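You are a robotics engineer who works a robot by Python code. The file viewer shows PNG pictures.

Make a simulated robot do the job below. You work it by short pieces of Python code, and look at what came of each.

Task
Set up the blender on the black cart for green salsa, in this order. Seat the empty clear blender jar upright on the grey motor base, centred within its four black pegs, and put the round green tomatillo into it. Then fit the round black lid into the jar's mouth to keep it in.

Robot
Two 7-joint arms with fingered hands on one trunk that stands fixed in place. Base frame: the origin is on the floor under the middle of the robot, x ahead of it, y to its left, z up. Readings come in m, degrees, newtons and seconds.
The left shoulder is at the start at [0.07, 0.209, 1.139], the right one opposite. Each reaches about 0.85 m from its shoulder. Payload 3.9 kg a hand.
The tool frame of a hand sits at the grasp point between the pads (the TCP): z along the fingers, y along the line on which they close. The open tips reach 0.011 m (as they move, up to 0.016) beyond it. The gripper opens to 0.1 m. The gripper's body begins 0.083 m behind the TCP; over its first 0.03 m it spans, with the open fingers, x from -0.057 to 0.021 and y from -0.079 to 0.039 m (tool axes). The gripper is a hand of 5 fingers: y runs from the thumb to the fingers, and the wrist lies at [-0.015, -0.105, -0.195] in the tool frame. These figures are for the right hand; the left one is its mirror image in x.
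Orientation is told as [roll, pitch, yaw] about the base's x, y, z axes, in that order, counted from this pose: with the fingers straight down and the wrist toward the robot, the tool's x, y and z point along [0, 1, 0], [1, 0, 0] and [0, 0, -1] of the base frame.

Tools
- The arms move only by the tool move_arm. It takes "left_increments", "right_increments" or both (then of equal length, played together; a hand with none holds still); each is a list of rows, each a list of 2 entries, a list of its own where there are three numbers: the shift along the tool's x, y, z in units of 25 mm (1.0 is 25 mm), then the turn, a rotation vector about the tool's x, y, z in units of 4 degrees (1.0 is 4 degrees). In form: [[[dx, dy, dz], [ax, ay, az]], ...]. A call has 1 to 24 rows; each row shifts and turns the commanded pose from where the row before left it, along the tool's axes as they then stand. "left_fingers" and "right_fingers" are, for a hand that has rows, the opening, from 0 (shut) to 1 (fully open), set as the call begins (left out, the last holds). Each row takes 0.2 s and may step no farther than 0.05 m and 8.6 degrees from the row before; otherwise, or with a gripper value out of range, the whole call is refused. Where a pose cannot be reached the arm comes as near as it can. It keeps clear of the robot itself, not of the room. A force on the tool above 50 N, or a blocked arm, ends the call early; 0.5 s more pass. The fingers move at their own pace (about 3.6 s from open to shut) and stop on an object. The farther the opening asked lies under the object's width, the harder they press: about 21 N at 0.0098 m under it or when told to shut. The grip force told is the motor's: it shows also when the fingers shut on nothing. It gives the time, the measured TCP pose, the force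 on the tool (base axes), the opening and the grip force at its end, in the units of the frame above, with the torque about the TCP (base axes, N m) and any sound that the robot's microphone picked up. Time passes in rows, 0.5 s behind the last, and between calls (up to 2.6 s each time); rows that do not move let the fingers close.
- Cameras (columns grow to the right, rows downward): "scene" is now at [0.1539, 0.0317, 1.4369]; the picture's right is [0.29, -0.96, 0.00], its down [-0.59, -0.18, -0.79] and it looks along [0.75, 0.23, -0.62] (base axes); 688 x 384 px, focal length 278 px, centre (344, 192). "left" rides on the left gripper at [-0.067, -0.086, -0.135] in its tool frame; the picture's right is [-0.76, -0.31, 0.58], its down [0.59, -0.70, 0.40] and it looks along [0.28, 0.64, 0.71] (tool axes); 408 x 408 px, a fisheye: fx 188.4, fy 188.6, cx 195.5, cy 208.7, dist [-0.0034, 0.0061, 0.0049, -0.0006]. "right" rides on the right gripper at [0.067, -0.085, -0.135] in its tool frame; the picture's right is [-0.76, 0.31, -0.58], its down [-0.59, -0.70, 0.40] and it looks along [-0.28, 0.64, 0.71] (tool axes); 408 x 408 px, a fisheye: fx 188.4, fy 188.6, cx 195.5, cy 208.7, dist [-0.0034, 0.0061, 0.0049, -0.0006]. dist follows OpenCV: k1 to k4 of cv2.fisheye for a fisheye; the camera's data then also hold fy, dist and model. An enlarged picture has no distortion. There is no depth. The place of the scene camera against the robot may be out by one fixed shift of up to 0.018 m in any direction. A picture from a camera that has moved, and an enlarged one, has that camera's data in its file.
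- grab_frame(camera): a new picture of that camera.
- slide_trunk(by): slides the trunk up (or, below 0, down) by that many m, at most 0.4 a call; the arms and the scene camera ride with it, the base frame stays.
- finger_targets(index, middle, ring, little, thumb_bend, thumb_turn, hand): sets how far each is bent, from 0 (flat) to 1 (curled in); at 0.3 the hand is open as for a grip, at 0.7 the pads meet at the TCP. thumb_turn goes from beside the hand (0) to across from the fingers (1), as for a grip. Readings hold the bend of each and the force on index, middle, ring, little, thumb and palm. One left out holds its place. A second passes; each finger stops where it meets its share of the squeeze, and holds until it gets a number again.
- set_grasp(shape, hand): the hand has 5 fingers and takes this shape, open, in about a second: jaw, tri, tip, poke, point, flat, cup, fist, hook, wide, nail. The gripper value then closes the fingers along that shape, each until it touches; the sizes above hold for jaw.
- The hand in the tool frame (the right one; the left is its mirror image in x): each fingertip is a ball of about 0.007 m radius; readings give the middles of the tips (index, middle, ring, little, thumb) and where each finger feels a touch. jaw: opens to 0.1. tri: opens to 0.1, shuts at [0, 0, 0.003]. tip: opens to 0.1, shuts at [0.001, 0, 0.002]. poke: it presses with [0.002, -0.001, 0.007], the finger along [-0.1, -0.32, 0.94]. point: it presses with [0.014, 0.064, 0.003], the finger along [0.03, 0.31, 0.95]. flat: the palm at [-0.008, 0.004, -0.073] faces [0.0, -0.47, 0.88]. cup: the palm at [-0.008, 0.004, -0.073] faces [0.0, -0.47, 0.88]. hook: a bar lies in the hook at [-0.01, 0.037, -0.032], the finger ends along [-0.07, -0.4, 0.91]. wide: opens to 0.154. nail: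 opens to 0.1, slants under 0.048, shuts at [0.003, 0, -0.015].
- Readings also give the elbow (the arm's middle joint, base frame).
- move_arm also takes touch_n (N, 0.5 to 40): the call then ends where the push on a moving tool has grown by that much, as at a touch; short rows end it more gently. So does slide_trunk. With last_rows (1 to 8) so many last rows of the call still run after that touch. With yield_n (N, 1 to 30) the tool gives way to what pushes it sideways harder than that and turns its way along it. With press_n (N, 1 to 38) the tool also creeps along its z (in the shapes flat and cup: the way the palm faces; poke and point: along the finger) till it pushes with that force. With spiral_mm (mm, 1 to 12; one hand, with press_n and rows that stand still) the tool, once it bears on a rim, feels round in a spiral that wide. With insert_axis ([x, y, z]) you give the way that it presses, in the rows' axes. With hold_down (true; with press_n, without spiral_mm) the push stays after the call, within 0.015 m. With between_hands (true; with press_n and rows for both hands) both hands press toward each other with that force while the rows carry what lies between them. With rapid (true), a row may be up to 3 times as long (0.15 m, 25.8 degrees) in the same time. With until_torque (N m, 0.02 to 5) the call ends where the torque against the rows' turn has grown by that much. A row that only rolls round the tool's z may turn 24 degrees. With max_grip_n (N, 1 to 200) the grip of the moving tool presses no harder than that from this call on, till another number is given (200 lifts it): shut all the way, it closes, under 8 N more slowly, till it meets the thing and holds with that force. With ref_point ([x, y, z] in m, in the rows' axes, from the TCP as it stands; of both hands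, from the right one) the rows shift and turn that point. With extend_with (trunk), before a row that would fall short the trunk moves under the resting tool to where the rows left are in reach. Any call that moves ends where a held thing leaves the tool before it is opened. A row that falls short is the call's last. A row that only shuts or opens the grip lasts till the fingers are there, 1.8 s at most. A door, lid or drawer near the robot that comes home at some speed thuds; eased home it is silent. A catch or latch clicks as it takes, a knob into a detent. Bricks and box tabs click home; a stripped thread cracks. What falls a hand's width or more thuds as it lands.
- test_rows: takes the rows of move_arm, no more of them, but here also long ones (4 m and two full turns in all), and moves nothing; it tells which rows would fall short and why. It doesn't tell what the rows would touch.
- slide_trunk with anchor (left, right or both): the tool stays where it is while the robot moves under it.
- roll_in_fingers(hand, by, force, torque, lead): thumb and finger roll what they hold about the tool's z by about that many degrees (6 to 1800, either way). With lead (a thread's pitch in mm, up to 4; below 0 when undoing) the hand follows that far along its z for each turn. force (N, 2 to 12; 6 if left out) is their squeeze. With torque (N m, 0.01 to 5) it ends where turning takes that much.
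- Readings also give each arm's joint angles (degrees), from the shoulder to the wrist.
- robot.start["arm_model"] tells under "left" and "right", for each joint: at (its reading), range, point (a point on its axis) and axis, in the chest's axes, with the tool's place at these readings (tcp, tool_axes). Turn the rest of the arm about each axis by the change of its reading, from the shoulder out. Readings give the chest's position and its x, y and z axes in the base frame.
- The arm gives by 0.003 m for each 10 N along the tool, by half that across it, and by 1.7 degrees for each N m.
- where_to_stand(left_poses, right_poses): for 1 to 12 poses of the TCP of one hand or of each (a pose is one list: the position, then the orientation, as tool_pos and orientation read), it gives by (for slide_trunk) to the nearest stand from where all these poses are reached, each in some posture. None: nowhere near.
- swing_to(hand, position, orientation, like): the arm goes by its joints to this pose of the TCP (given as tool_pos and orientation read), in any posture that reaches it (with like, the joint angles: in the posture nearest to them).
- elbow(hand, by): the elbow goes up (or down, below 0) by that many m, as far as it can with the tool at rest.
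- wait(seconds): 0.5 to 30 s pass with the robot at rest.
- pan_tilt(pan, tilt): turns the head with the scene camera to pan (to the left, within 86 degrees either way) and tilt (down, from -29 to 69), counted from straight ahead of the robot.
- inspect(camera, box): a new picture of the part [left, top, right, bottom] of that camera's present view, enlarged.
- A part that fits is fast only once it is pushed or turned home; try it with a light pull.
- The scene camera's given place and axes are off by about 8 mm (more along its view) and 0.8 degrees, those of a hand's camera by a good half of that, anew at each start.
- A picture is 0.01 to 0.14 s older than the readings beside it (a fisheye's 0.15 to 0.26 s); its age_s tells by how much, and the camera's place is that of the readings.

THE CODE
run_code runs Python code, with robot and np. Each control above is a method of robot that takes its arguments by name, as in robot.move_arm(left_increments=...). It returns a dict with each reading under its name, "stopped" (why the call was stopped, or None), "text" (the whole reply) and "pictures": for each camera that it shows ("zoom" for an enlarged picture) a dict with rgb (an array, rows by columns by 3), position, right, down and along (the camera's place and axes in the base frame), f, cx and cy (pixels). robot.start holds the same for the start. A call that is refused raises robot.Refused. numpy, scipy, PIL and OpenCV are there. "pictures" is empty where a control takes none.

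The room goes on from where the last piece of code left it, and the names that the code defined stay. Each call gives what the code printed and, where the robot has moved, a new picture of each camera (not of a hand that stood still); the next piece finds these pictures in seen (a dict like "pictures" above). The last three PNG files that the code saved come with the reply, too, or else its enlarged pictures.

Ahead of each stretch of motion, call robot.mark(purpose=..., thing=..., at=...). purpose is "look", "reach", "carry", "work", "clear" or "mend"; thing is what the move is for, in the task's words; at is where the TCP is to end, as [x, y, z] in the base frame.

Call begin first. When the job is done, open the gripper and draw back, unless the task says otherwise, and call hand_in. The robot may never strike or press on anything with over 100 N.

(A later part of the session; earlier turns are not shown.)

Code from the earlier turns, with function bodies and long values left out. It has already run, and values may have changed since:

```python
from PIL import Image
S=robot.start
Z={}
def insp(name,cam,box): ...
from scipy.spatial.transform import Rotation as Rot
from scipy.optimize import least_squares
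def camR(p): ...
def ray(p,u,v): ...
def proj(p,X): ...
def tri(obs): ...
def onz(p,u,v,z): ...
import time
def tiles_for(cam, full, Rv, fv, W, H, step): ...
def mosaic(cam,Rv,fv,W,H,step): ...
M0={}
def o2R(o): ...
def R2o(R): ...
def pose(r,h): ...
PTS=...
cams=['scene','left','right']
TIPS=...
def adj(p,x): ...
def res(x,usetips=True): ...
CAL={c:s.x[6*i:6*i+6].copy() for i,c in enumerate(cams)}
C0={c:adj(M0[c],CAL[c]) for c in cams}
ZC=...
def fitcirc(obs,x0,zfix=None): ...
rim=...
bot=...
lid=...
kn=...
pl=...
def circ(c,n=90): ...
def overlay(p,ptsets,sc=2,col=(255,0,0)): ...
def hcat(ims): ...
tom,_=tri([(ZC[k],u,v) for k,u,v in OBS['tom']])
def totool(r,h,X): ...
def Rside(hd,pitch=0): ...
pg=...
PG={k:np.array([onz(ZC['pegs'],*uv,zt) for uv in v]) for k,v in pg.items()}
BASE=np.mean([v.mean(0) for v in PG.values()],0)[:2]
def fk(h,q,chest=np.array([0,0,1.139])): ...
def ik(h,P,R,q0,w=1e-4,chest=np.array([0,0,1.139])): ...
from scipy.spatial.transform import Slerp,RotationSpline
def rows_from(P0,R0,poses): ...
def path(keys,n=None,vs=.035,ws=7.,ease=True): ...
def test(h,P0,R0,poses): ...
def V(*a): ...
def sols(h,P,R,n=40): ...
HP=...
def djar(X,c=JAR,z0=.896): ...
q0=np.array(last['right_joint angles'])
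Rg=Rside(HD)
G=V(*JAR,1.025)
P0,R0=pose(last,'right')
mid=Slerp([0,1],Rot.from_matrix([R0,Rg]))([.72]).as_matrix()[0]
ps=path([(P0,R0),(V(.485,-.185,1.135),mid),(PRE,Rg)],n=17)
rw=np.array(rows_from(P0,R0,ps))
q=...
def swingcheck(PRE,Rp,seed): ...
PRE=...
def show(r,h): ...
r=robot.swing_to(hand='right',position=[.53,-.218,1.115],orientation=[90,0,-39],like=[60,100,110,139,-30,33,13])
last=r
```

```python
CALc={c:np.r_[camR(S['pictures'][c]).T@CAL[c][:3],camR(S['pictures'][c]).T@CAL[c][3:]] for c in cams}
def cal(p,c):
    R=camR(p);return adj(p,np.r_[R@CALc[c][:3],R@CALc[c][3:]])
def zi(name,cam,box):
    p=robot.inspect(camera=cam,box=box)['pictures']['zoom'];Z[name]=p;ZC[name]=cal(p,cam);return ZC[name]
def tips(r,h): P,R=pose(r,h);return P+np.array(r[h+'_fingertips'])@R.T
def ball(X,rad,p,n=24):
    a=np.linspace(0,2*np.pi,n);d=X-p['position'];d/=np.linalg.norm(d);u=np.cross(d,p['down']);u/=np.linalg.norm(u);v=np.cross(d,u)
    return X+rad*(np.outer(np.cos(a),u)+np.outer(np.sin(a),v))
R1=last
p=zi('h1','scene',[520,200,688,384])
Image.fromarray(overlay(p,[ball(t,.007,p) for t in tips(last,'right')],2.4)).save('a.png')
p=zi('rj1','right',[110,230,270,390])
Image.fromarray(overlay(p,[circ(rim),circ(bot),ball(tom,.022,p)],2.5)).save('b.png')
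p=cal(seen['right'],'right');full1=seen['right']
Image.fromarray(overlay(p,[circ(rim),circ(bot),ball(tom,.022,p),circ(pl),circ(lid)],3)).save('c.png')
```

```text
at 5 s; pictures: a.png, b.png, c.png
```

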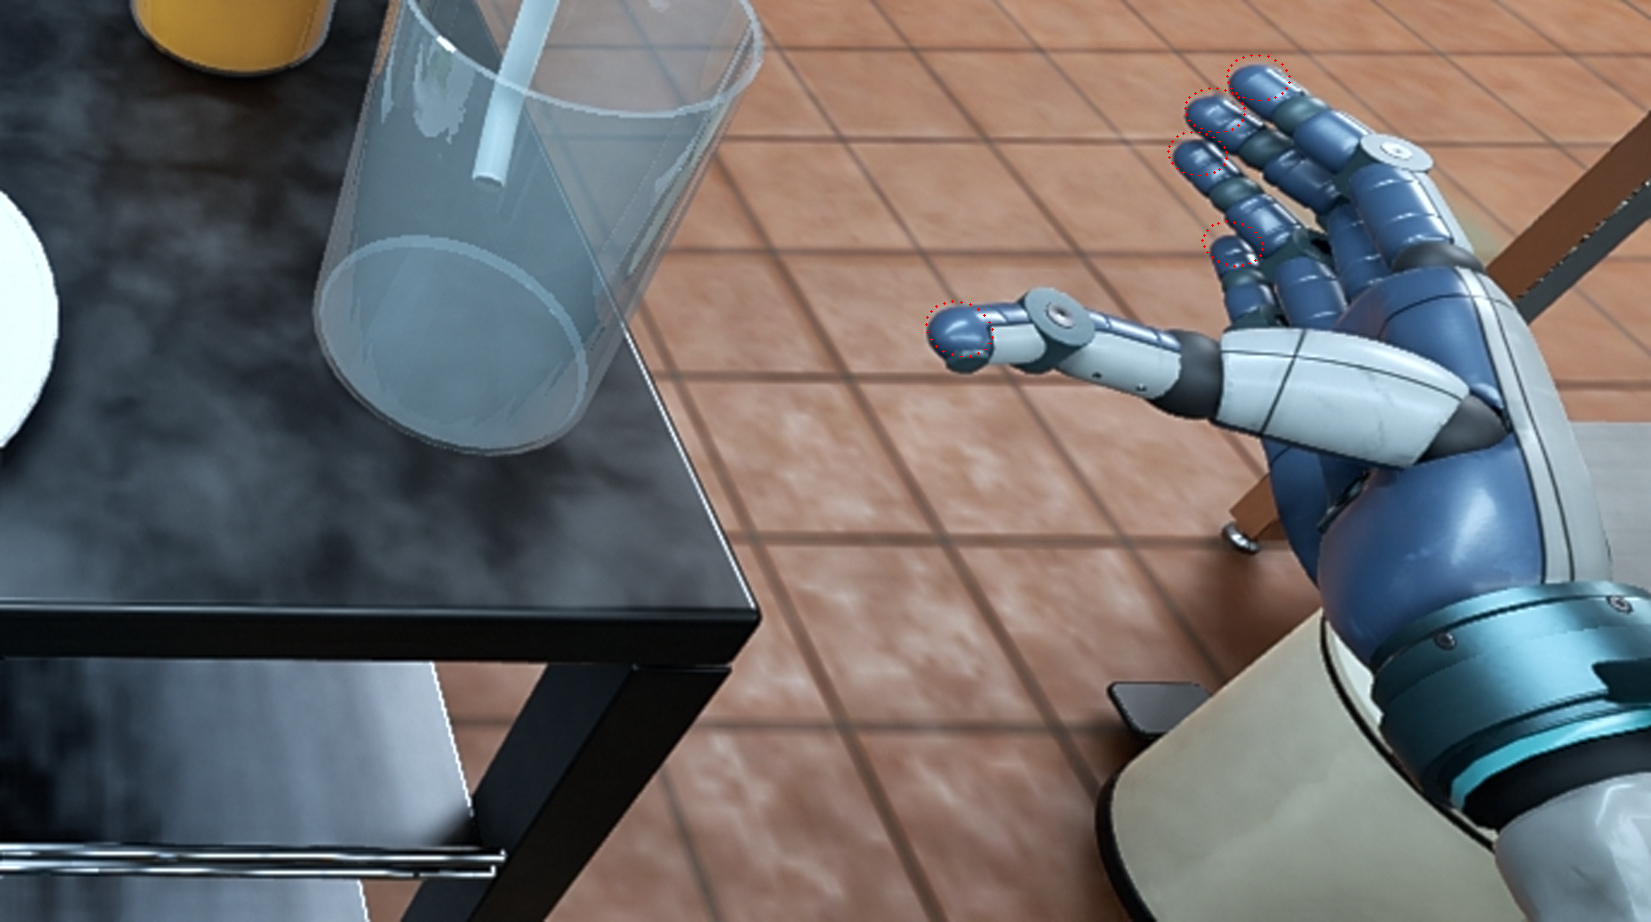

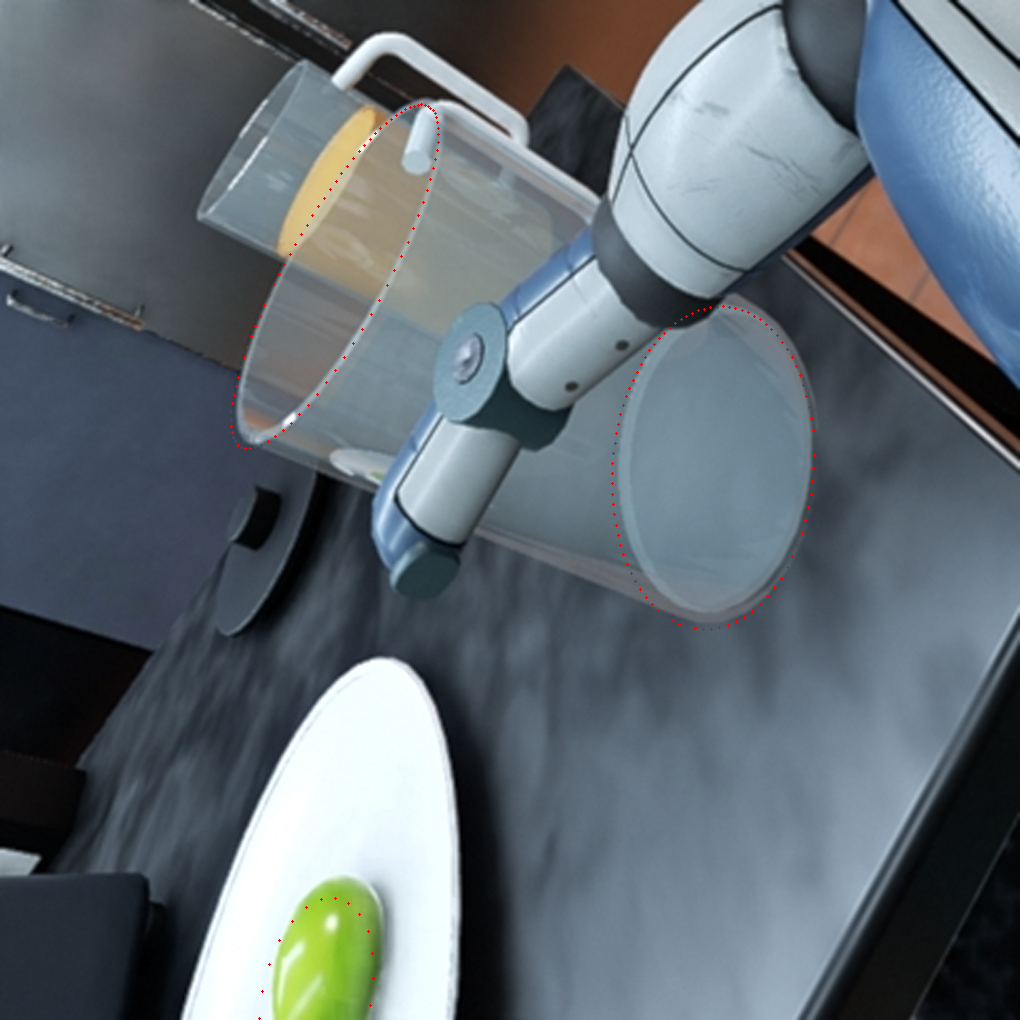

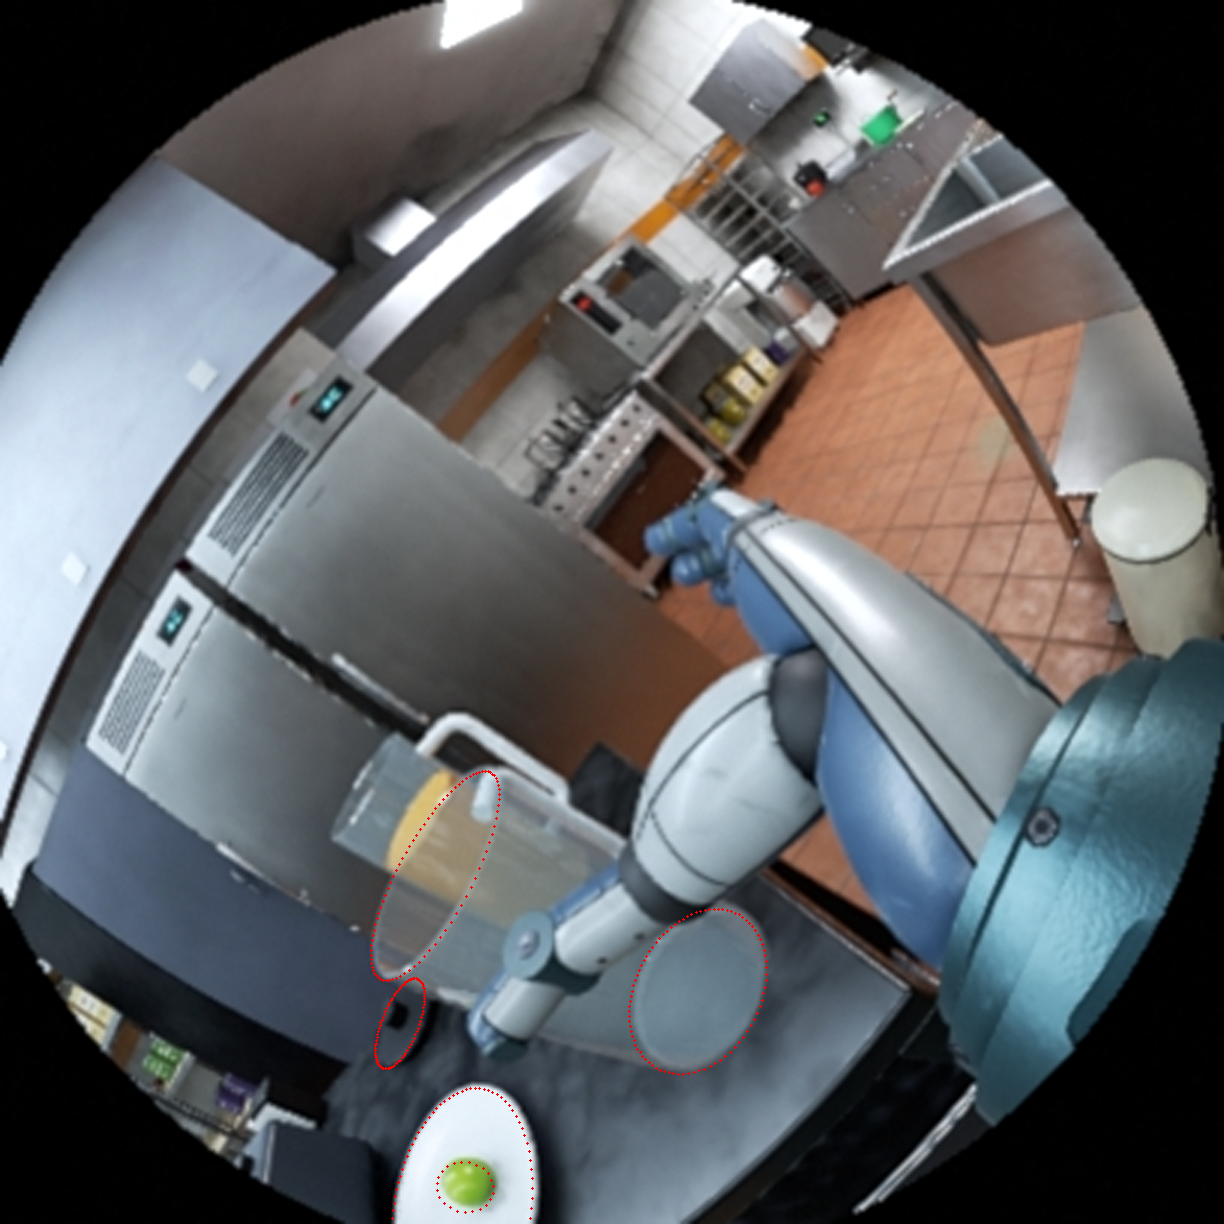

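```python
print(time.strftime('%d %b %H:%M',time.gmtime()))
def lookR(hd,pit):
    a,b=np.radians([hd,pit]);z=V(np.cos(a)*np.cos(b),np.sin(a)*np.cos(b),-np.sin(b));x=V(np.sin(a),-np.cos(a),0);return np.array([x,np.cross(z,x),z]).T
M1,n=mosaic('right',lookR(28,28),560.,1700,1100,(68,68));print(n)
Image.fromarray(M1['rgb']).save('m1.png')
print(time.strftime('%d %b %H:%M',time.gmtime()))
```

```text
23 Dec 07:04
27
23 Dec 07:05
at 5 s; pictures: m1.png
```

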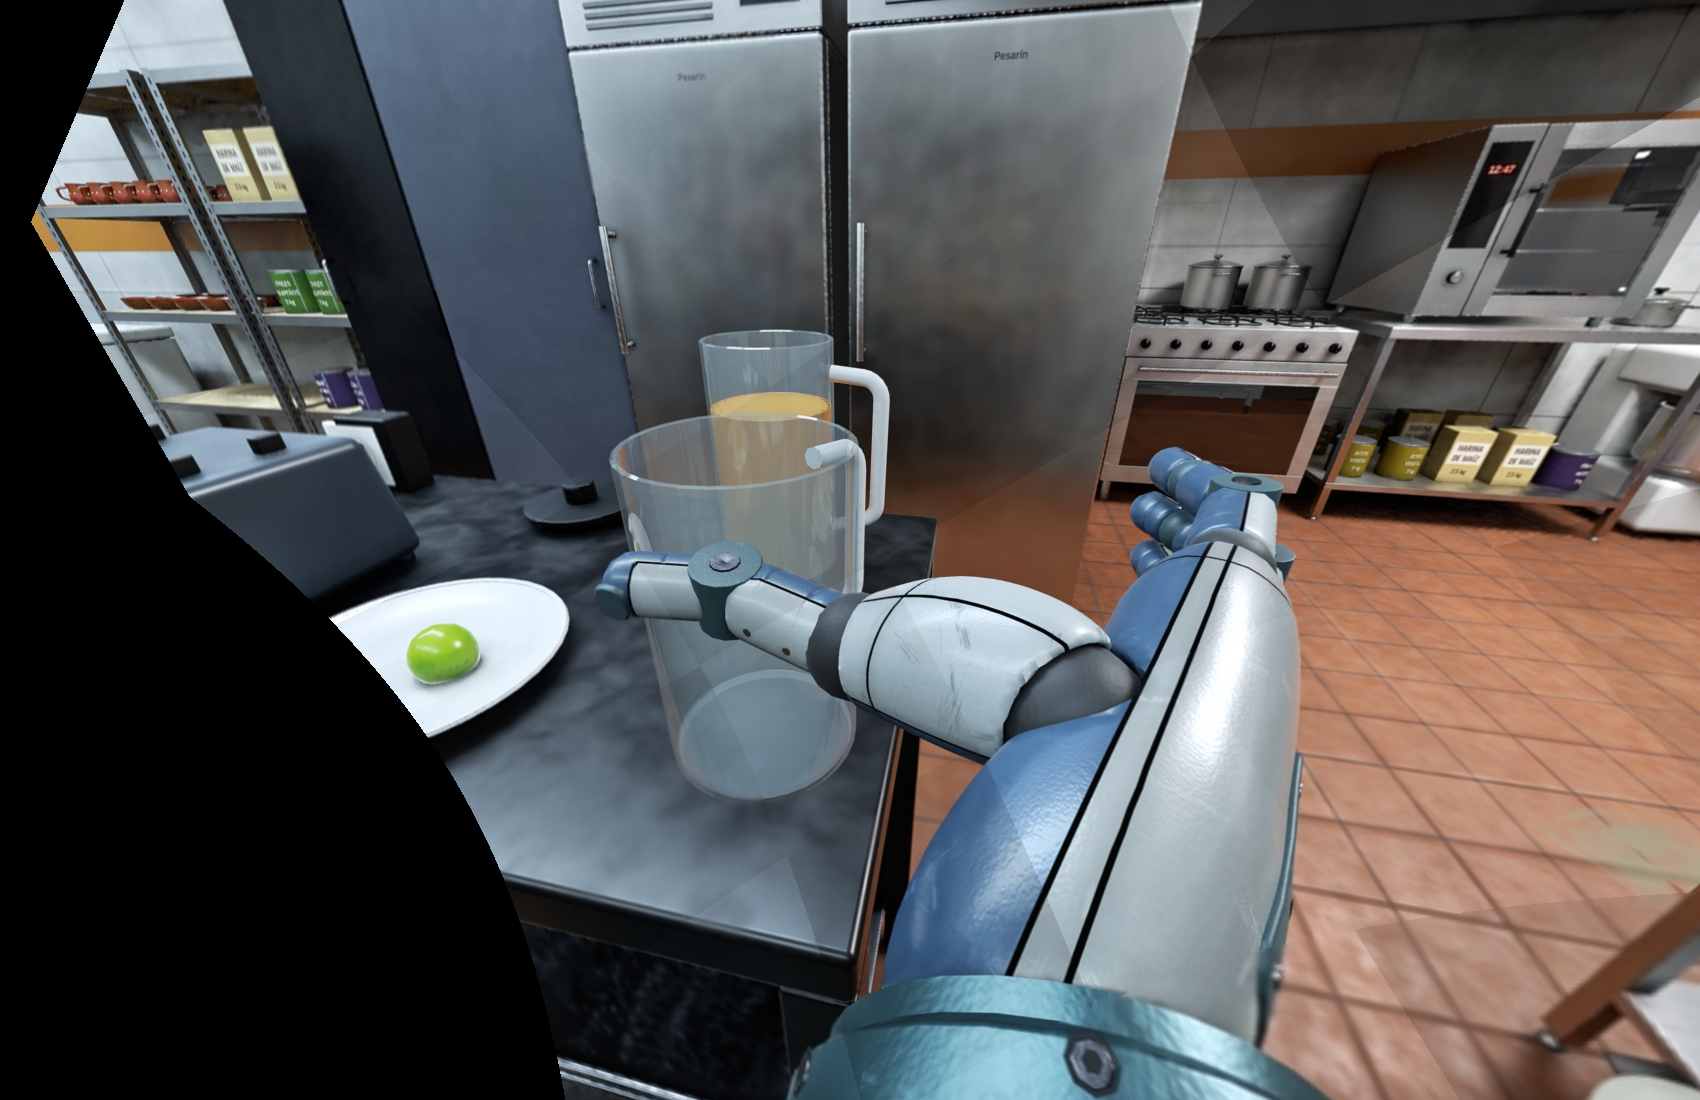

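```python
VIEWS={'s0':M0['scene'],'l0':M0['left'],'r0':M0['right'],'r1':M1}
def addview(k,p,cam): q=dict(p);q['cam']=cam;q.setdefault('R0',camR(p));VIEWS[k]=q
addview('h1',Z['h1'],'scene')
PO={n:{v:uv for v,uv in zip(('s0','l0','r0'),PTS[n]) if uv} for n in PTS}
PO['jht']={'s0':(1171,596),'l0':(1491,893)}
PO['foot']={'s0':(1509,890)}
for n,uv in dict(h2t=(861,223),h2b=(861,361),h1t=(602,226),h1b=(625,354),sk1=(1336,349),sk2=(1303,348),ok=(1454,277),leg=(1313,517),tom=(444,653.5),knob=(578.5,484),FR=(265,436),cnr=(853,957),ob=(407,412),op=(321,422),jht=(814,459),foot=(1547,1039)).items(): PO[n]['r1']=uv
KN=[('s0',tips(S,'left')[:3],TIPS[('scene','left')]),('s0',tips(S,'right')[:3],TIPS[('scene','right')]),('l0',tips(S,'left')[:3],TIPS[('left','left')]),('r0',tips(S,'right')[:3],TIPS[('right','right')]),
('h1',tips(R1,'right')[[0,1,2,4]],np.array([(1258,87),(1214,115),(1198,160),(958,333)])/2.4)]
def calv(p,xc): R=p['R0'];return adj(p,np.r_[R@xc[:3],R@xc[3:]])
def runBA():
    global CALc,WP
    names=list(PO)
    X0=np.array([tri([(calv(VIEWS[v],CALc[VIEWS[v]['cam']]),*uv) for v,uv in PO[n].items()])[0] for n in names])
    def res(x):
        xc={c:x[6*i:6*i+6] for i,c in enumerate(cams)};C={k:calv(p,xc[p['cam']]) for k,p in VIEWS.items()};X=x[18:].reshape(-1,3);r=[]
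        for n,Xi in zip(names,X):
            for v,uv in PO[n].items(): r+=list((proj(C[v],Xi)[0]-uv)/1.0)
        r+=list(x[0:3]/.013)+list(x[3:6]/np.radians(.6))
        for i in(1,2): r+=list(x[6*i:6*i+3]/.0035)+list(x[6*i+3:6*i+6]/np.radians(.4))
        zs=[X[names.index(k)][2] for k in('FR','NR','FL','NL')]; r+=list((np.array(zs)-np.mean(zs))/.0005)
        for v,T,uv in KN:
            dist=(T-C[v]['position'])@C[v]['along'];r+=list(((proj(C[v],T)-uv)*dist[:,None]/C[v]['f']/.002).ravel())
        return np.array(r)
    s=least_squares(res,np.r_[np.concatenate([CALc[c] for c in cams]),X0.ravel()],loss='soft_l1',x_scale=.01)
    CALc={c:s.x[6*i:6*i+6] for i,c in enumerate(cams)};WP=dict(zip(names,s.x[18:].reshape(-1,3)))
    print(s.cost,np.abs(s.fun).max())
    for c in cams: print(c,CALc[c][:3],np.degrees(CALc[c][3:]))
    for n in('tom','knob','FR','NR','FL','NL','cnr','leg','foot','jht'): print(n,WP[n])
runBA()
def camof(p): return 'scene' if p['rgb'].shape[1]==688 else None
def recal():
    for k,p in Z.items(): ZC[k]=cal(p,camof(p) or ('left' if k[0]=='l' else 'right'))
    for c,v in zip(cams,('s0','l0','r0')): C0[c]=calv(VIEWS[v],CALc[c])
recal();C1=calv(M1,CALc['right'])
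def remeasure():
    global rim,bot,lid,kn,BASE,PG,tom
    rim,e=fitcirc([(ZC['jar'],[(257,98),(320,54),(456,128),(385,173)]),(ZC['rjar'],[(193,132),(252,77),(310,260),(213,199),(310,98)]),(C0['left'],[(1408,905),(1460,863),(1635,1105)]),(C1,[(610,460),(740,414),(856,442),(715,488)])],[.57,-.1,1.08,.07]);print('rim',rim,e)
    bot,e=fitcirc([(ZC['jar'],[(265,239),(360,312),(212,278),(320,256),(230,249)]),(ZC['rjar'],[(135,211),(213,292),(185,233),(75,265),(100,221)]),(C0['left'],[(1283,1050),(1340,1009),(1473,1160),(1420,1053)]),(C1,[(770,670),(678,740),(720,681)])],[.57,-.1,.9,.06]);print('bot inner',bot,e)
    lid,e=fitcirc([(ZC['lid'],[(208,197),(345,108),(479,180),(330,267),(250,251),(250,134),(430,122)]),(ZC['llid'],[(114,240),(240,125),(312,190),(180,311)]),(ZC['rlid'],[(137,182),(180,149),(309,250),(265,280),(190,254)]),(C1,[(523,511),(560,523)])],[.78,.31,.92,.06]);print('lid',lid,e)
    kn,e=fitcirc([(ZC['lid'],[(301,143),(340,119),(379,138),(340,163)]),(ZC['llid'],[(164,203),(198,170),(219,190),(185,223)]),(ZC['rlid'],[(210,183),(225,171),(259,199),(245,209)]),(C1,[(562,484),(594,483),(578,488)])],[.78,.31,.93,.02]);print('knob',kn,e)
    PG={k:np.array([onz(ZC['pegs'],*uv,WP['FR'][2]) for uv in v]) for k,v in pg.items()}
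    BASE=np.mean([v.mean(0) for v in PG.values()],0)[:2];print('base',BASE);tom=WP['tom']
remeasure()
for n,a,b in(('thIP',(1060,315),(725,562)),('PIP',(1397,150),(1246,482))): print(n,totool(R1,'right',tri([(ZC['h1'],a[0]/2.4,a[1]/2.4),(C1,*b)])[0]))
z1=R1['right_tool_pos'][2]
for n,a,dz in(('th tip',(958,333),0),('thIP',(1050,330),0),('thMCP',(1195,375),0),('th meta inner',(1340,330),0),('th base',(1460,425),0),('idx tip',(1258,87),.006),('idxDIP',(1300,112),.006),('idxPIP',(1385,165),.006),('idxMCP',(1440,270),.008),('pad',(1350,310),0)): print(n,totool(R1,'right',onz(ZC['h1'],a[0]/2.4,a[1]/2.4,z1+dz)))
```

```text
24.3670327062378 1.9510015239971494
scene [0.0108 0.0139 0.0116] [-0.0943  0.2791  0.2454]
left [-0.0016  0.0032  0.001 ] [-0.1554  0.2514  0.239 ]
right [-0.0006 -0.0061 -0.003 ] [-0.2842  0.4045  0.1171]
tom [0.5284 0.1558 0.9172]
knob [0.7831 0.3161 0.9344]
FR [0.5511 0.3708 1.05  ]
NR [0.4935 0.3545 1.0499]
FL [0.5129 0.503  1.05  ]
NL [0.4552 0.4875 1.0499]
cnr [ 0.5016 -0.2075  0.8918]
leg [ 3.7986 -1.1467 -0.0495]
foot [ 1.3432 -1.1288 -0.0306]
jht [ 0.6567 -0.0995  1.0723]
rim [ 0.595  -0.0916  1.0977  0.061 ] [ 0.2 -1.   0.9  0.5  0.7 -0.6  0.9  0.2 -0.4  1.4  0.7 -0.4 -0.5 -0.7  0.4 -2.3]
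bot inner [ 0.594  -0.0916  0.9016  0.0573] [-0.6  1.1  0.1 -0.7 -1.  -0.3  0.9 -0.9 -0.5 -0.6  1.   1.1 -0.7 -0.4 -0.4 -0.5  2.2]
lid [0.7821 0.3165 0.9139 0.0639] [-0.2 -0.3  0.8 -0.3  0.2  0.5 -0.1 -0.4 -0.2 -0.  -0.3  0.1  0.7 -0.6  0.4 -0.5 -0.1  0.3]
knob [0.7847 0.3176 0.9359 0.0182] [-0.2  0.5  0.4 -0.8 -1.8 -0.6  0.5  0.1  0.7  1.3 -1.2 -0.7  0.2  1.4  0.1]
base [0.502  0.4292]
thIP [ 0.0077 -0.0664 -0.0276]
PIP [ 0.018   0.0617 -0.0568]
th tip [-0.0001 -0.087  -0.0151]
thIP [-0.0001 -0.066  -0.0283]
thMCP [ 0.     -0.0506 -0.0558]
th meta inner [ 0.0001 -0.003  -0.0717]
th base [ 0.0001 -0.0133 -0.0991]
idx tip [ 0.0062  0.0787 -0.0229]
idxDIP [ 0.0062  0.0761 -0.0345]
idxPIP [ 0.0062  0.0701 -0.057 ]
idxMCP [ 0.0082  0.0312 -0.079 ]
pad [ 0.0001  0.0071 -0.0708]
at 5 s; pictures: none, as the robot has not moved
```

```python
JAR=V(.595,-.0912)
Rg=Rside(56);G=V(*JAR,1.025)+Rg@V(0,-.001,.003)
CMD={'right':(V(.53,-.218,1.115),o2R([90,0,-39])),'left':pose(S,'left')}
P0,R0=pose(last,'right')
ps=path([(P0,R0),(G-.085*Rg[:,2]+V(0,0,.03),Rg),(G-.04*Rg[:,2]+V(0,0,.004),Rg),(G,Rg)],vs=.018)
print([djar(p+HP@R.T).min().round(3).item() for p,R in ps])
t=test('right',P0,R0,ps+[(G+V(0,0,.07),Rg),(V(.555,.12,1.19),Rside(70)),(V(*BASE,1.205),Rside(88)),(V(*BASE,1.16),Rside(88)),(V(*BASE,1.17)-.1*Rside(88)[:,2],Rside(88))])
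if 'every row' in t['text'] and min(djar(p+HP@R.T).min() for p,R in ps)>.012:
    robot.mark(purpose='reach',thing='empty clear blender jar',at=G.tolist())
    r=robot.move_arm(right_increments=rows_from(P0,R0,ps));show(r,'right');last=r;print(G)
    p=zi('g1','scene',[400,160,580,320]);Image.fromarray(overlay(p,[circ(rim),circ(bot)],2)).save('a.png')
```

```text
[0.099, 0.094, 0.087, 0.08, 0.072, 0.064, 0.053, 0.043, 0.034, 0.026, 0.022, 0.018]
every row is in reach
right fingertips at the last pose, as now bent (base frame): [[0.581, 0.305, 1.175], [0.583, 0.309, 1.158], [0.583, 0.305, 1.141], [0.574, 0.283, 1.122], [0.414, 0.317, 1.169]]
stopped: None
t: 7.4
right_tool_pos: [0.5953, -0.0895, 1.0246]
right_orientation: [90.0, 0.2, -34.1]
right_wrist_force: [-0.6, 0.0, 1.0]
right_wrist_torque: [0.0, 0.01, 0.0]
right_grip_width: 0.1541
right_finger_force: 0.1
right_shape: wide
right_bend: [0.11, 0.13, 0.1, 0.0, 0.0, 1.0]
right_finger forces: [0.0, 0.0, 0.0, 0.0, 1.1, 0.1]
right_fingertips: [[0.0067, 0.0822, -0.0195], [-0.0111, 0.0842, -0.0161], [-0.0283, 0.0844, -0.0194], [-0.0464, 0.0763, -0.041], [-0.0001, -0.0852, -0.0139]]
right_touch: [-, -, -, -, [-0.0041, -0.0371, -0.0445]]
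right_joint angles: [61.9, 65.6, 97.3, 122.8, -42.3, 46.3, 1.8]
right_elbow: [0.201, -0.4594, 1.0709]
right joints allow a turn about the tool's z of: [250.0, -320.0]
chest position: [0.0003, 0.0005, 1.1402]
[ 0.5958 -0.0882  1.025 ]
at 7 s; pictures: scene, right, a.png
```

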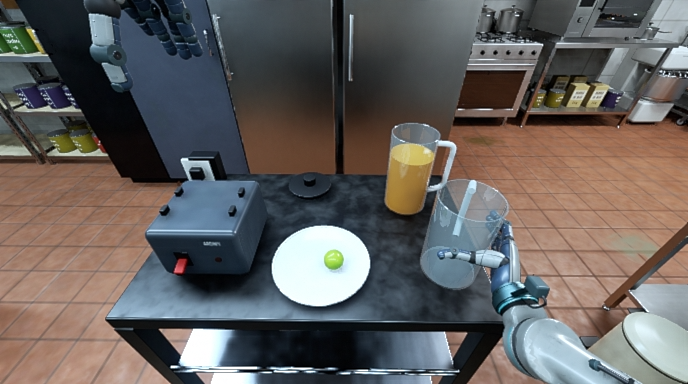

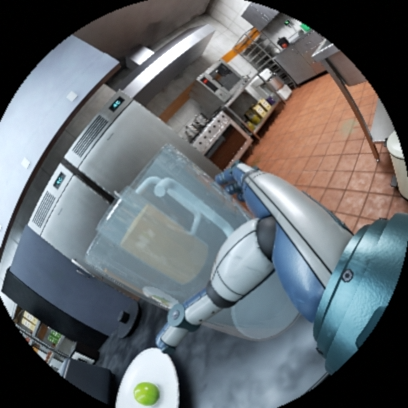

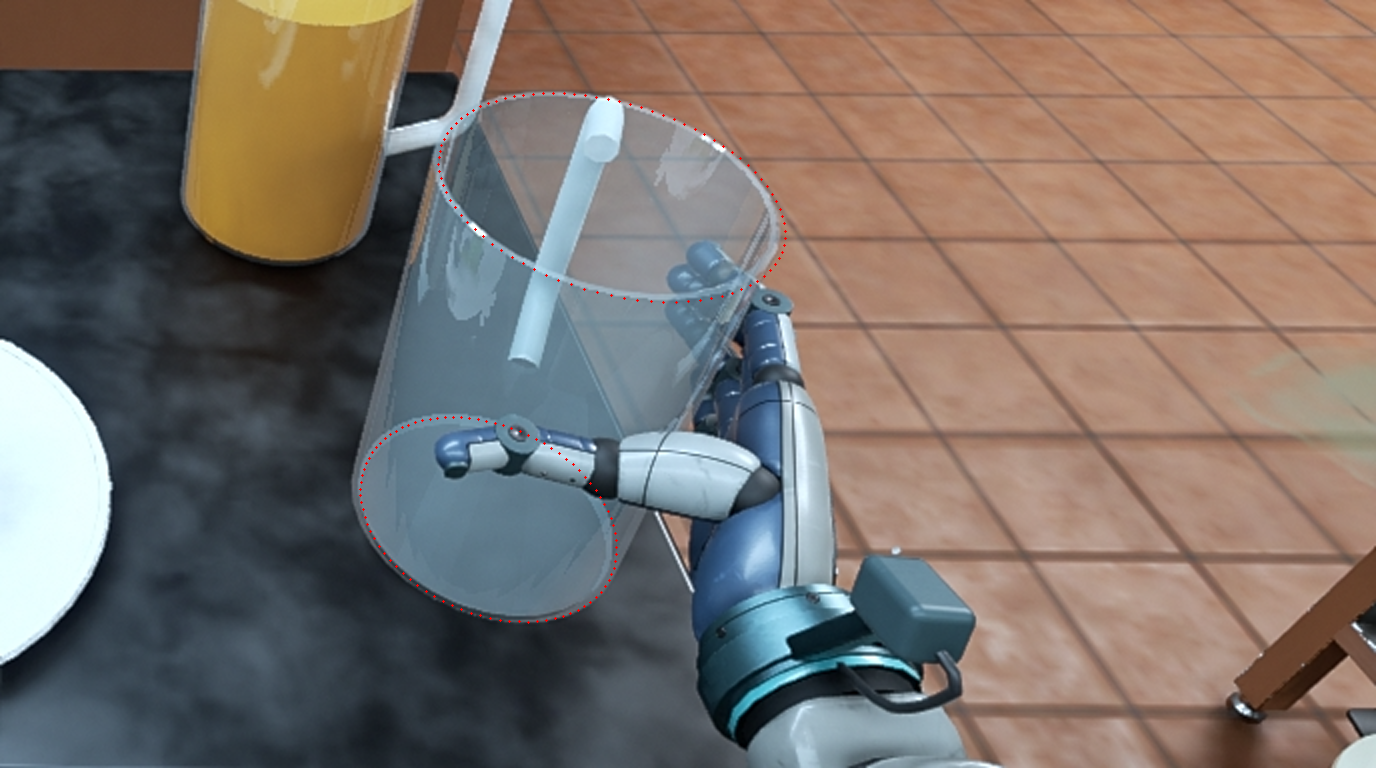

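```python
ZR=[[0,0,0],[0,0,0]]
r=robot.move_arm(right_increments=[ZR]*3,right_fingers=0.6,max_grip_n=22);show(r,'right');last=r
p=zi('g2','scene',[400,160,580,320]);Image.fromarray(overlay(p,[circ(rim),circ(bot)],2)).save('a.png')
```

```text
stopped: None
t: 9.1
right_tool_pos: [0.5959, -0.0897, 1.0259]
right_orientation: [89.8, 0.0, -34.2]
right_wrist_force: [-0.1, -0.7, -0.9]
right_mean force: [-0.67, -0.46, 0.2]
right_wrist_torque: [0.02, -0.03, -0.02]
right_grip_width: 0.1277
right_finger_force: 4.9
right_shape: wide
right_bend: [0.29, 0.28, 0.27, 0.3, 0.0, 1.0]
right_finger forces: [2.9, 0.9, 0.1, 0.7, 4.0, 0.1]
right_fingertips: [[0.0061, 0.059, -0.0027], [-0.0113, 0.0609, 0.001], [-0.0284, 0.0616, -0.0019], [-0.0444, 0.0525, -0.0207], [-0.0003, -0.0825, -0.0118]]
right_touch: [[0.0068, 0.0539, -0.0005], [-0.0115, 0.0546, 0.002], -, [-0.0439, 0.044, -0.0272], [-0.0001, -0.0548, -0.02]]
right_joint angles: [61.9, 65.6, 97.3, 122.8, -42.4, 46.4, 1.8]
right_elbow: [0.2033, -0.4564, 1.0756]
right joints allow a turn about the tool's z of: [250.0, -320.0]
chest position: [0.0004, 0.0004, 1.1402]
at 9 s; pictures: scene, right, a.png
```

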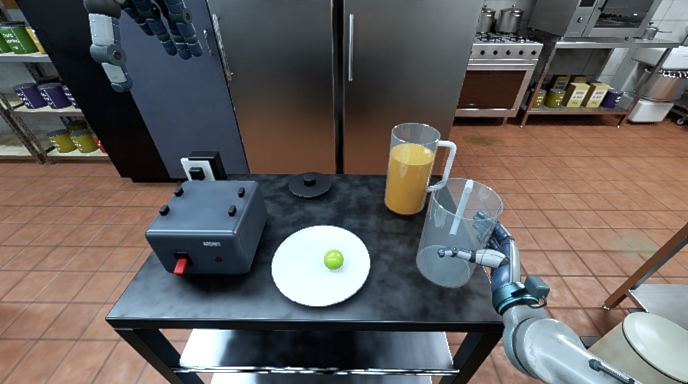

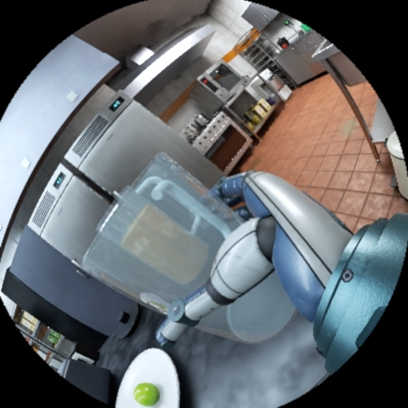

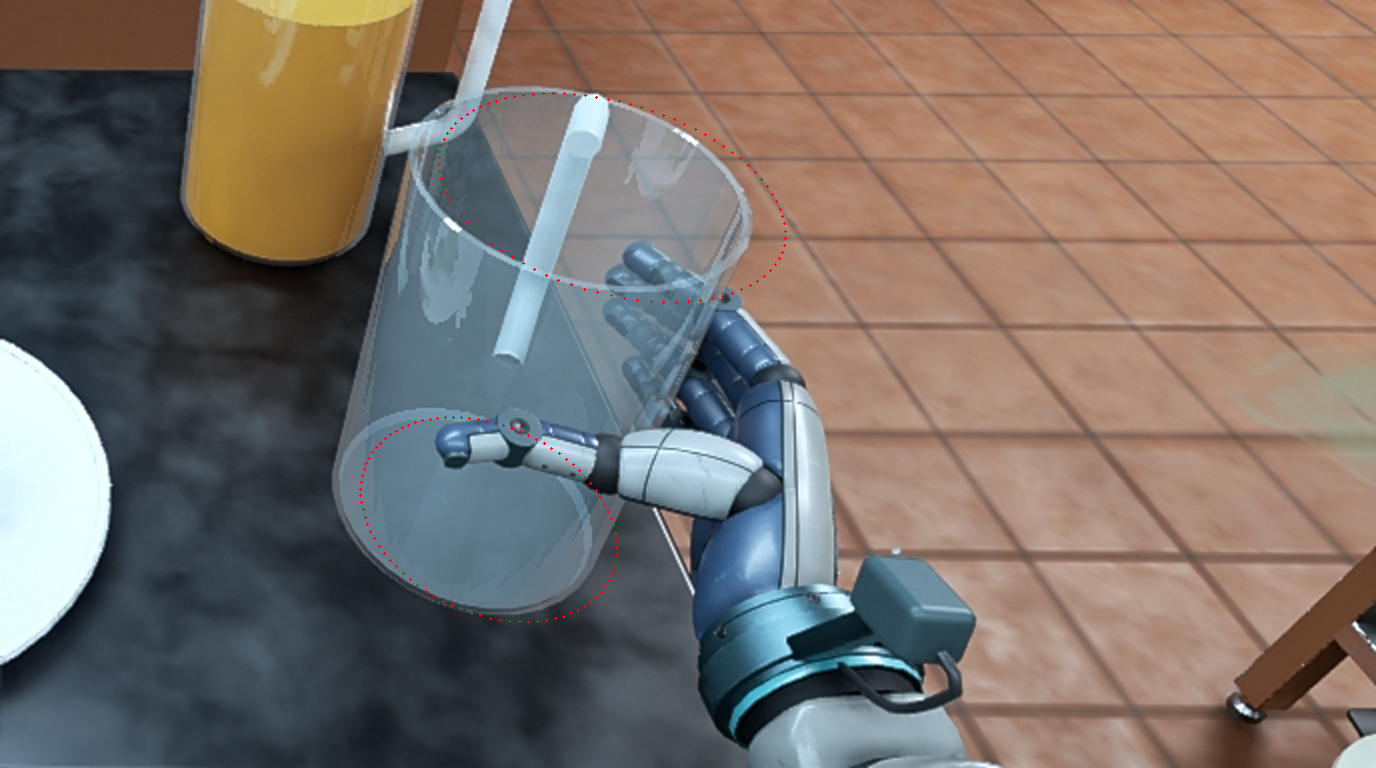

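```python
r=robot.wait(seconds=0.5);show(r,'right');last=r
p=zi('g3','scene',[400,160,580,320]);Image.fromarray(overlay(p,[circ(rim),circ(bot)],2)).save('a.png')
```

```text
stopped: None
t: 9.6
right_tool_pos: [0.596, -0.0898, 1.026]
right_orientation: [89.8, 0.0, -34.2]
right_wrist_force: [-0.4, -0.4, 1.1]
right_mean force: [-0.05, -0.98, 0.12]
right_wrist_torque: [0.01, 0.02, 0.01]
right_grip_width: 0.1278
right_finger_force: 4.5
right_shape: wide
right_bend: [0.29, 0.28, 0.27, 0.3, 0.0, 1.0]
right_finger forces: [2.9, 0.8, 0.0, 0.7, 3.3, 0.0]
right_fingertips: [[0.0061, 0.059, -0.0027], [-0.0116, 0.0613, 0.0027], [-0.0285, 0.0627, -0.0031], [-0.0441, 0.0529, -0.0202], [-0.0003, -0.0825, -0.0118]]
right_touch: [[0.0071, 0.0541, -0.001], [-0.011, 0.0551, 0.0029], -, [-0.0435, 0.0427, -0.0248], [-0.0011, -0.0551, -0.0197]]
right_joint angles: [61.9, 65.6, 97.3, 122.8, -42.3, 46.4, 1.7]
right_elbow: [0.2033, -0.4564, 1.0756]
chest position: [0.0004, 0.0003, 1.1402]
at 10 s; pictures: scene, a.png
```

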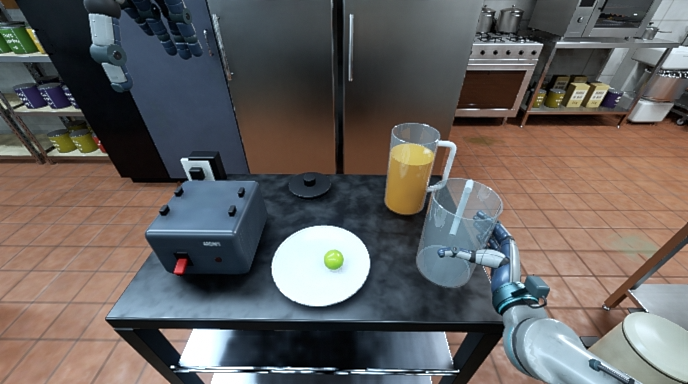

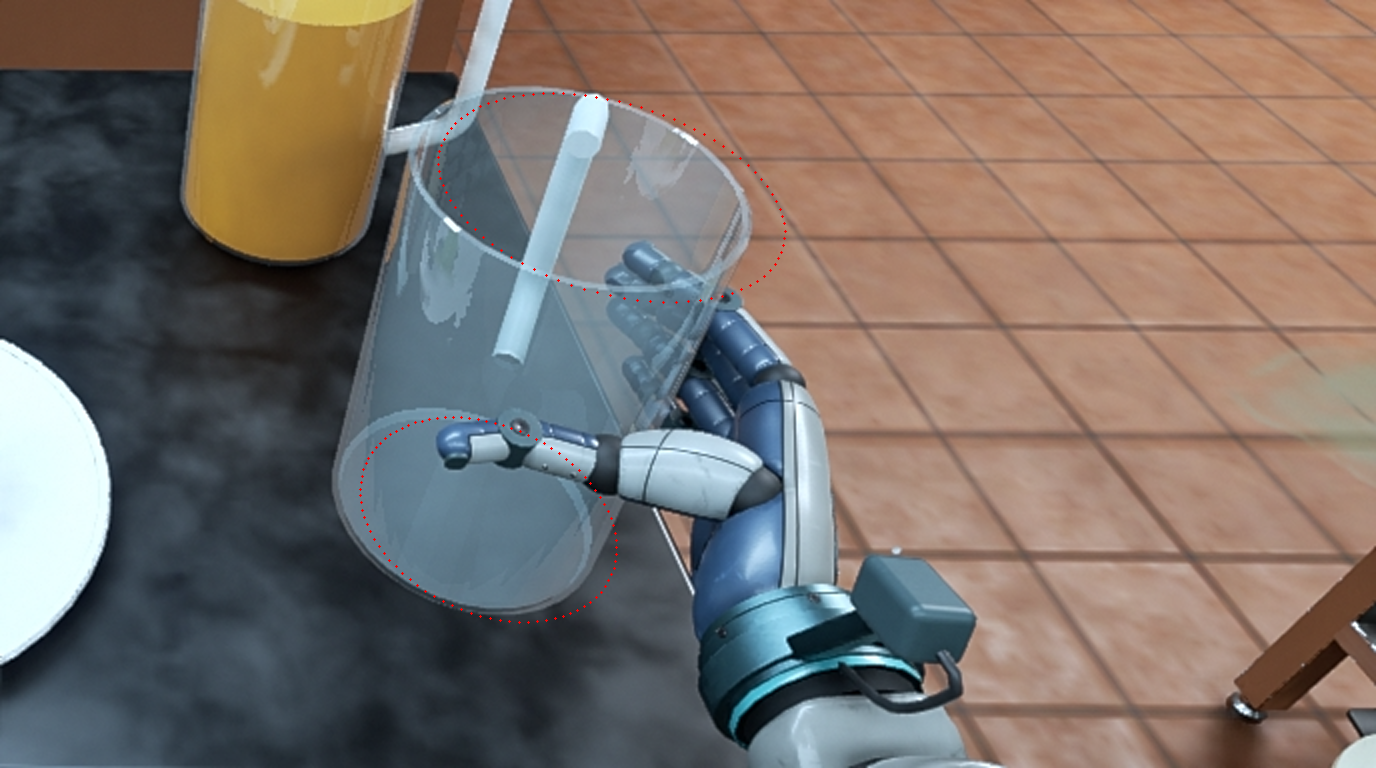

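```python
r=robot.finger_targets(hand='right',thumb_bend=0.3,index=0.33,middle=0.32,ring=0.31);show(r,'right');last=r
p=zi('g4','scene',[400,160,580,320]);Image.fromarray(overlay(p,[circ(rim),circ(bot)],2)).save('a.png')
```

```text
stopped: None
t: 10.8
right_tool_pos: [0.5955, -0.0897, 1.0257]
right_orientation: [89.9, -0.1, -34.0]
right_wrist_force: [-0.7, -0.9, -1.4]
right_mean force: [-0.06, -1.23, 0.27]
right_wrist_torque: [-0.03, -0.07, -0.02]
right_grip_width: 0.1148
right_finger_force: 5.7
right_shape: fingers
right_bend: [0.33, 0.32, 0.31, 0.31, 0.01, 1.0]
right_finger forces: [2.7, 2.1, 0.0, 0.0, 5.3, 0.1]
right_fingertips: [[0.0054, 0.0539, 0.0003], [-0.0118, 0.0554, 0.0033], [-0.0267, 0.0556, 0.0], [-0.0441, 0.0529, -0.0202], [-0.0082, -0.0755, -0.0045]]
right_touch: [[0.0058, 0.0488, 0.003], [-0.0118, 0.0501, 0.0069], -, -, [-0.0058, -0.0658, -0.0093]]
right_joint angles: [61.8, 65.7, 97.3, 122.8, -42.9, 46.3, 2.1]
right_elbow: [0.2033, -0.4564, 1.0756]
chest position: [0.0003, 0.0004, 1.1402]
at 11 s; pictures: scene, right, a.png
```

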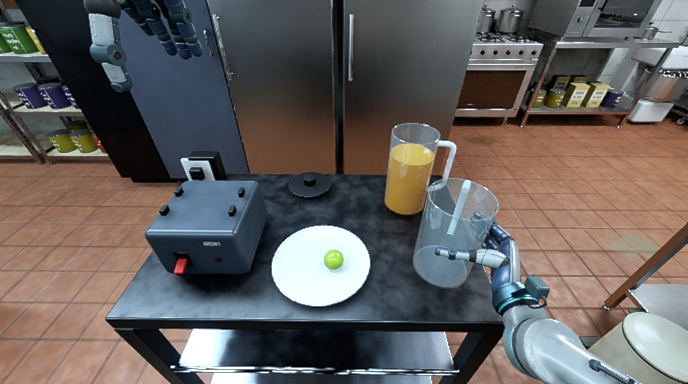

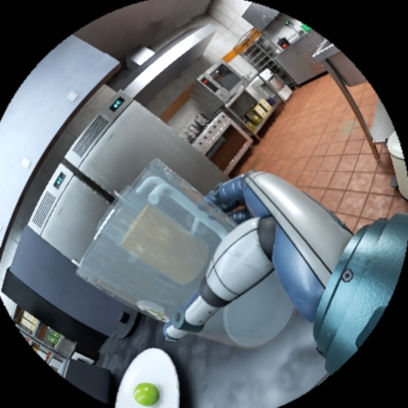

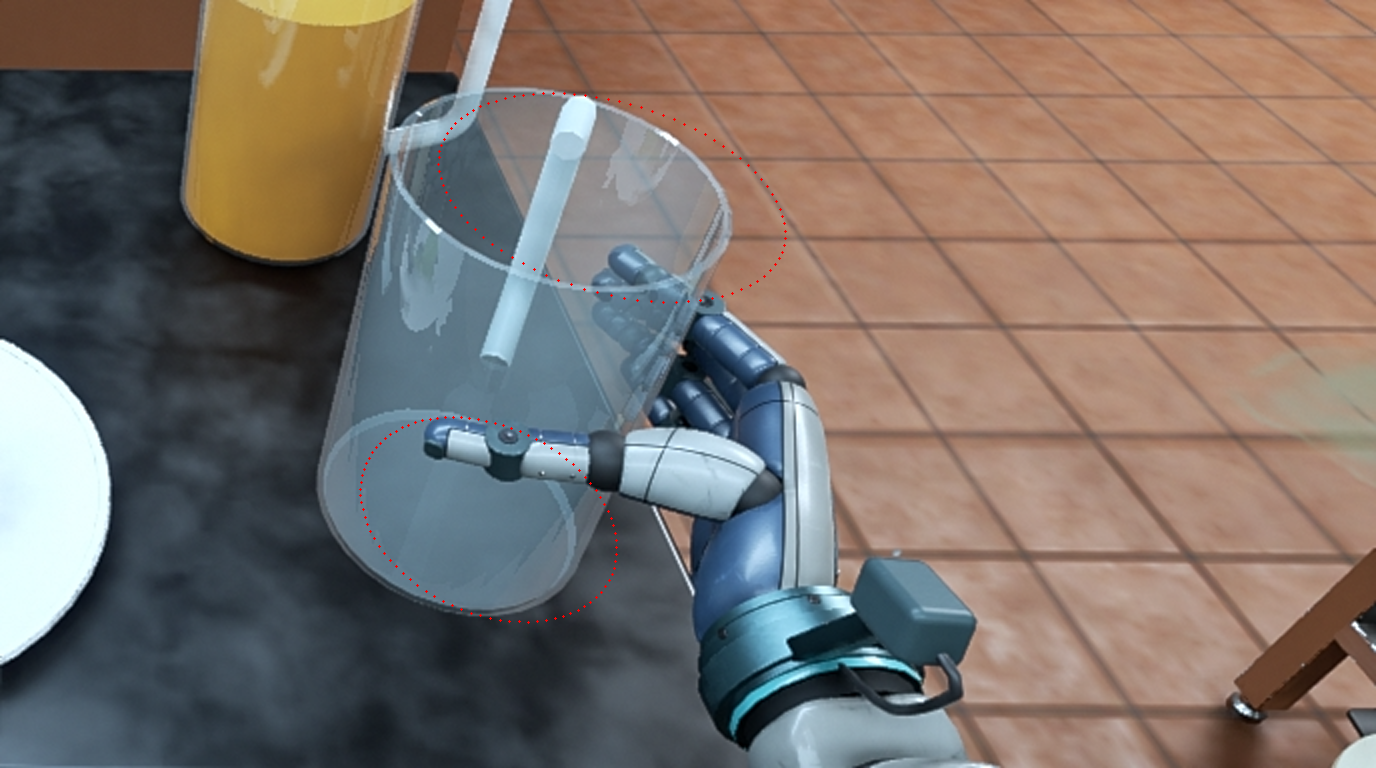

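```python
r=robot.finger_targets(hand='right',thumb_bend=0.32,index=0.39,middle=0.38,ring=0.38);show(r,'right');last=r
p=zi('g5','scene',[400,160,580,320]);Image.fromarray(overlay(p,[circ(rim),circ(bot)],2)).save('a.png')
```

```text
stopped: None
t: 11.7
right_tool_pos: [0.596, -0.0908, 1.0247]
right_orientation: [89.8, -0.1, -34.1]
right_wrist_force: [-0.4, 0.1, 1.0]
right_mean force: [-0.27, -0.49, 0.14]
right_wrist_torque: [-0.03, -0.08, 0.02]
right_grip_width: 0.1123
right_finger_force: 11.4
right_shape: fingers
right_bend: [0.33, 0.33, 0.31, 0.31, 0.03, 1.0]
right_finger forces: [7.1, 3.9, 0.0, 0.1, 11.6, 0.0]
right_fingertips: [[0.0065, 0.0531, 0.002], [-0.0101, 0.0538, 0.0029], [-0.0267, 0.0556, 0.0], [-0.0441, 0.0529, -0.0202], [-0.0071, -0.074, -0.0028]]
right_touch: [[0.0069, 0.0485, 0.0014], [-0.0107, 0.0499, 0.0052], -, -, [-0.0057, -0.0659, -0.0083]]
right_joint angles: [61.8, 65.7, 97.3, 122.8, -42.9, 46.4, 2.1]
right_elbow: [0.2033, -0.4564, 1.0756]
chest position: [0.0005, 0.0002, 1.1402]
at 12 s; pictures: scene, a.png
```

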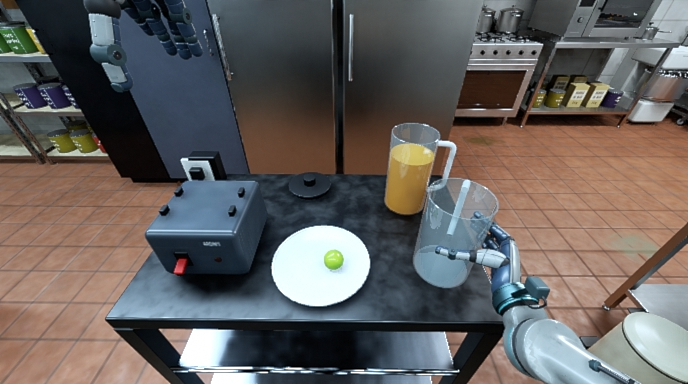

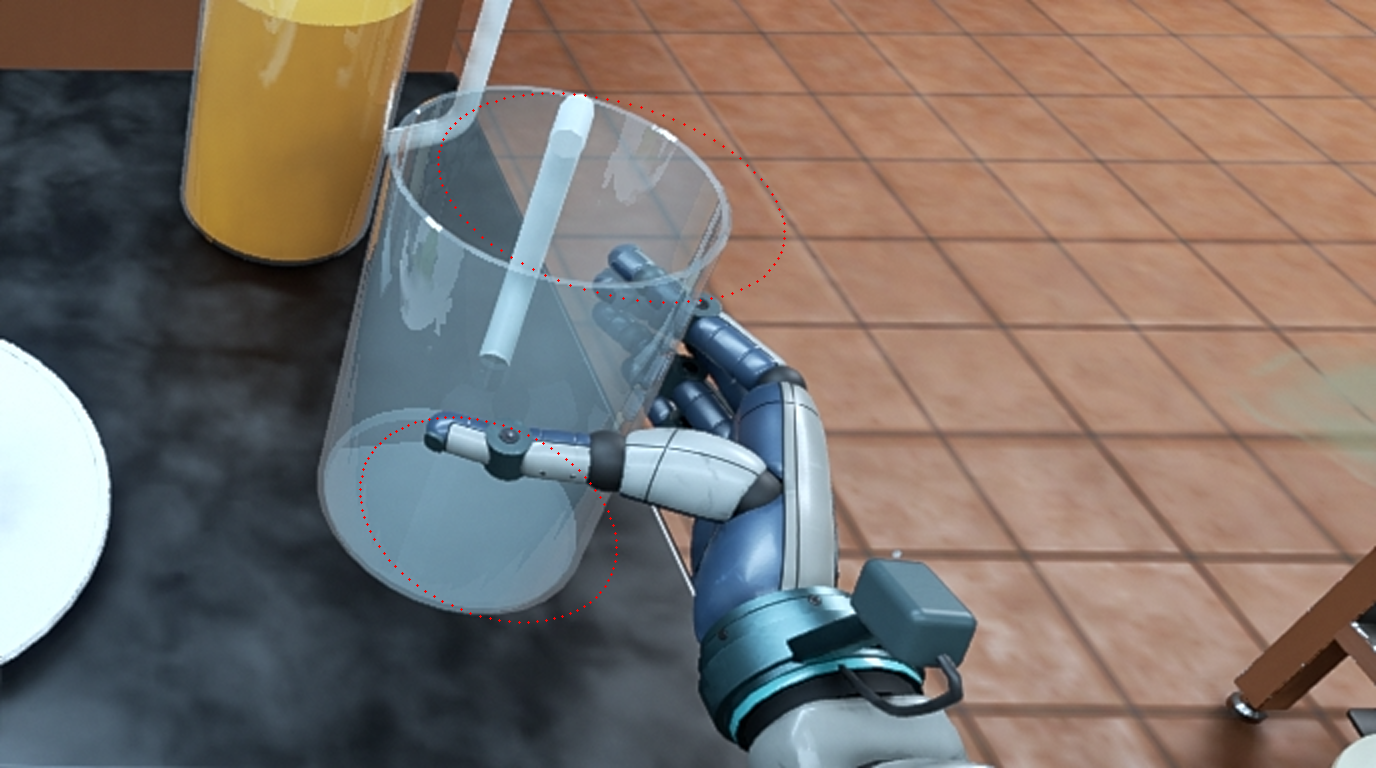

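```python
r=robot.finger_targets(hand='right',ring=0.38,little=0.365);show(r,'right');last=r
p=zi('g6','scene',[400,160,580,320]);Image.fromarray(overlay(p,[],2)).save('a.png')
```

```text
stopped: None
t: 12.6
right_tool_pos: [0.5959, -0.0907, 1.0248]
right_orientation: [89.8, -0.1, -34.1]
right_wrist_force: [0.1, -0.4, 0.0]
right_mean force: [-0.59, -0.64, 0.21]
right_wrist_torque: [-0.01, -0.04, -0.01]
right_grip_width: 0.1123
right_finger_force: 11.1
right_shape: fingers
right_bend: [0.33, 0.33, 0.31, 0.37, 0.03, 1.0]
right_finger forces: [7.2, 3.9, 0.0, 0.0, 11.3, 0.0]
right_fingertips: [[0.0065, 0.0531, 0.002], [-0.0106, 0.053, 0.0027], [-0.0267, 0.0556, 0.0], [-0.043, 0.0482, -0.0187], [-0.0071, -0.074, -0.0028]]
right_touch: [[0.0077, 0.0482, 0.002], [-0.0114, 0.0495, 0.0061], -, -, [-0.0056, -0.066, -0.0073]]
right_joint angles: [61.8, 65.7, 97.3, 122.8, -42.9, 46.4, 2.0]
right_elbow: [0.2033, -0.4564, 1.0756]
chest position: [0.0005, 0.0003, 1.1402]
at 13 s; pictures: scene, a.png
```

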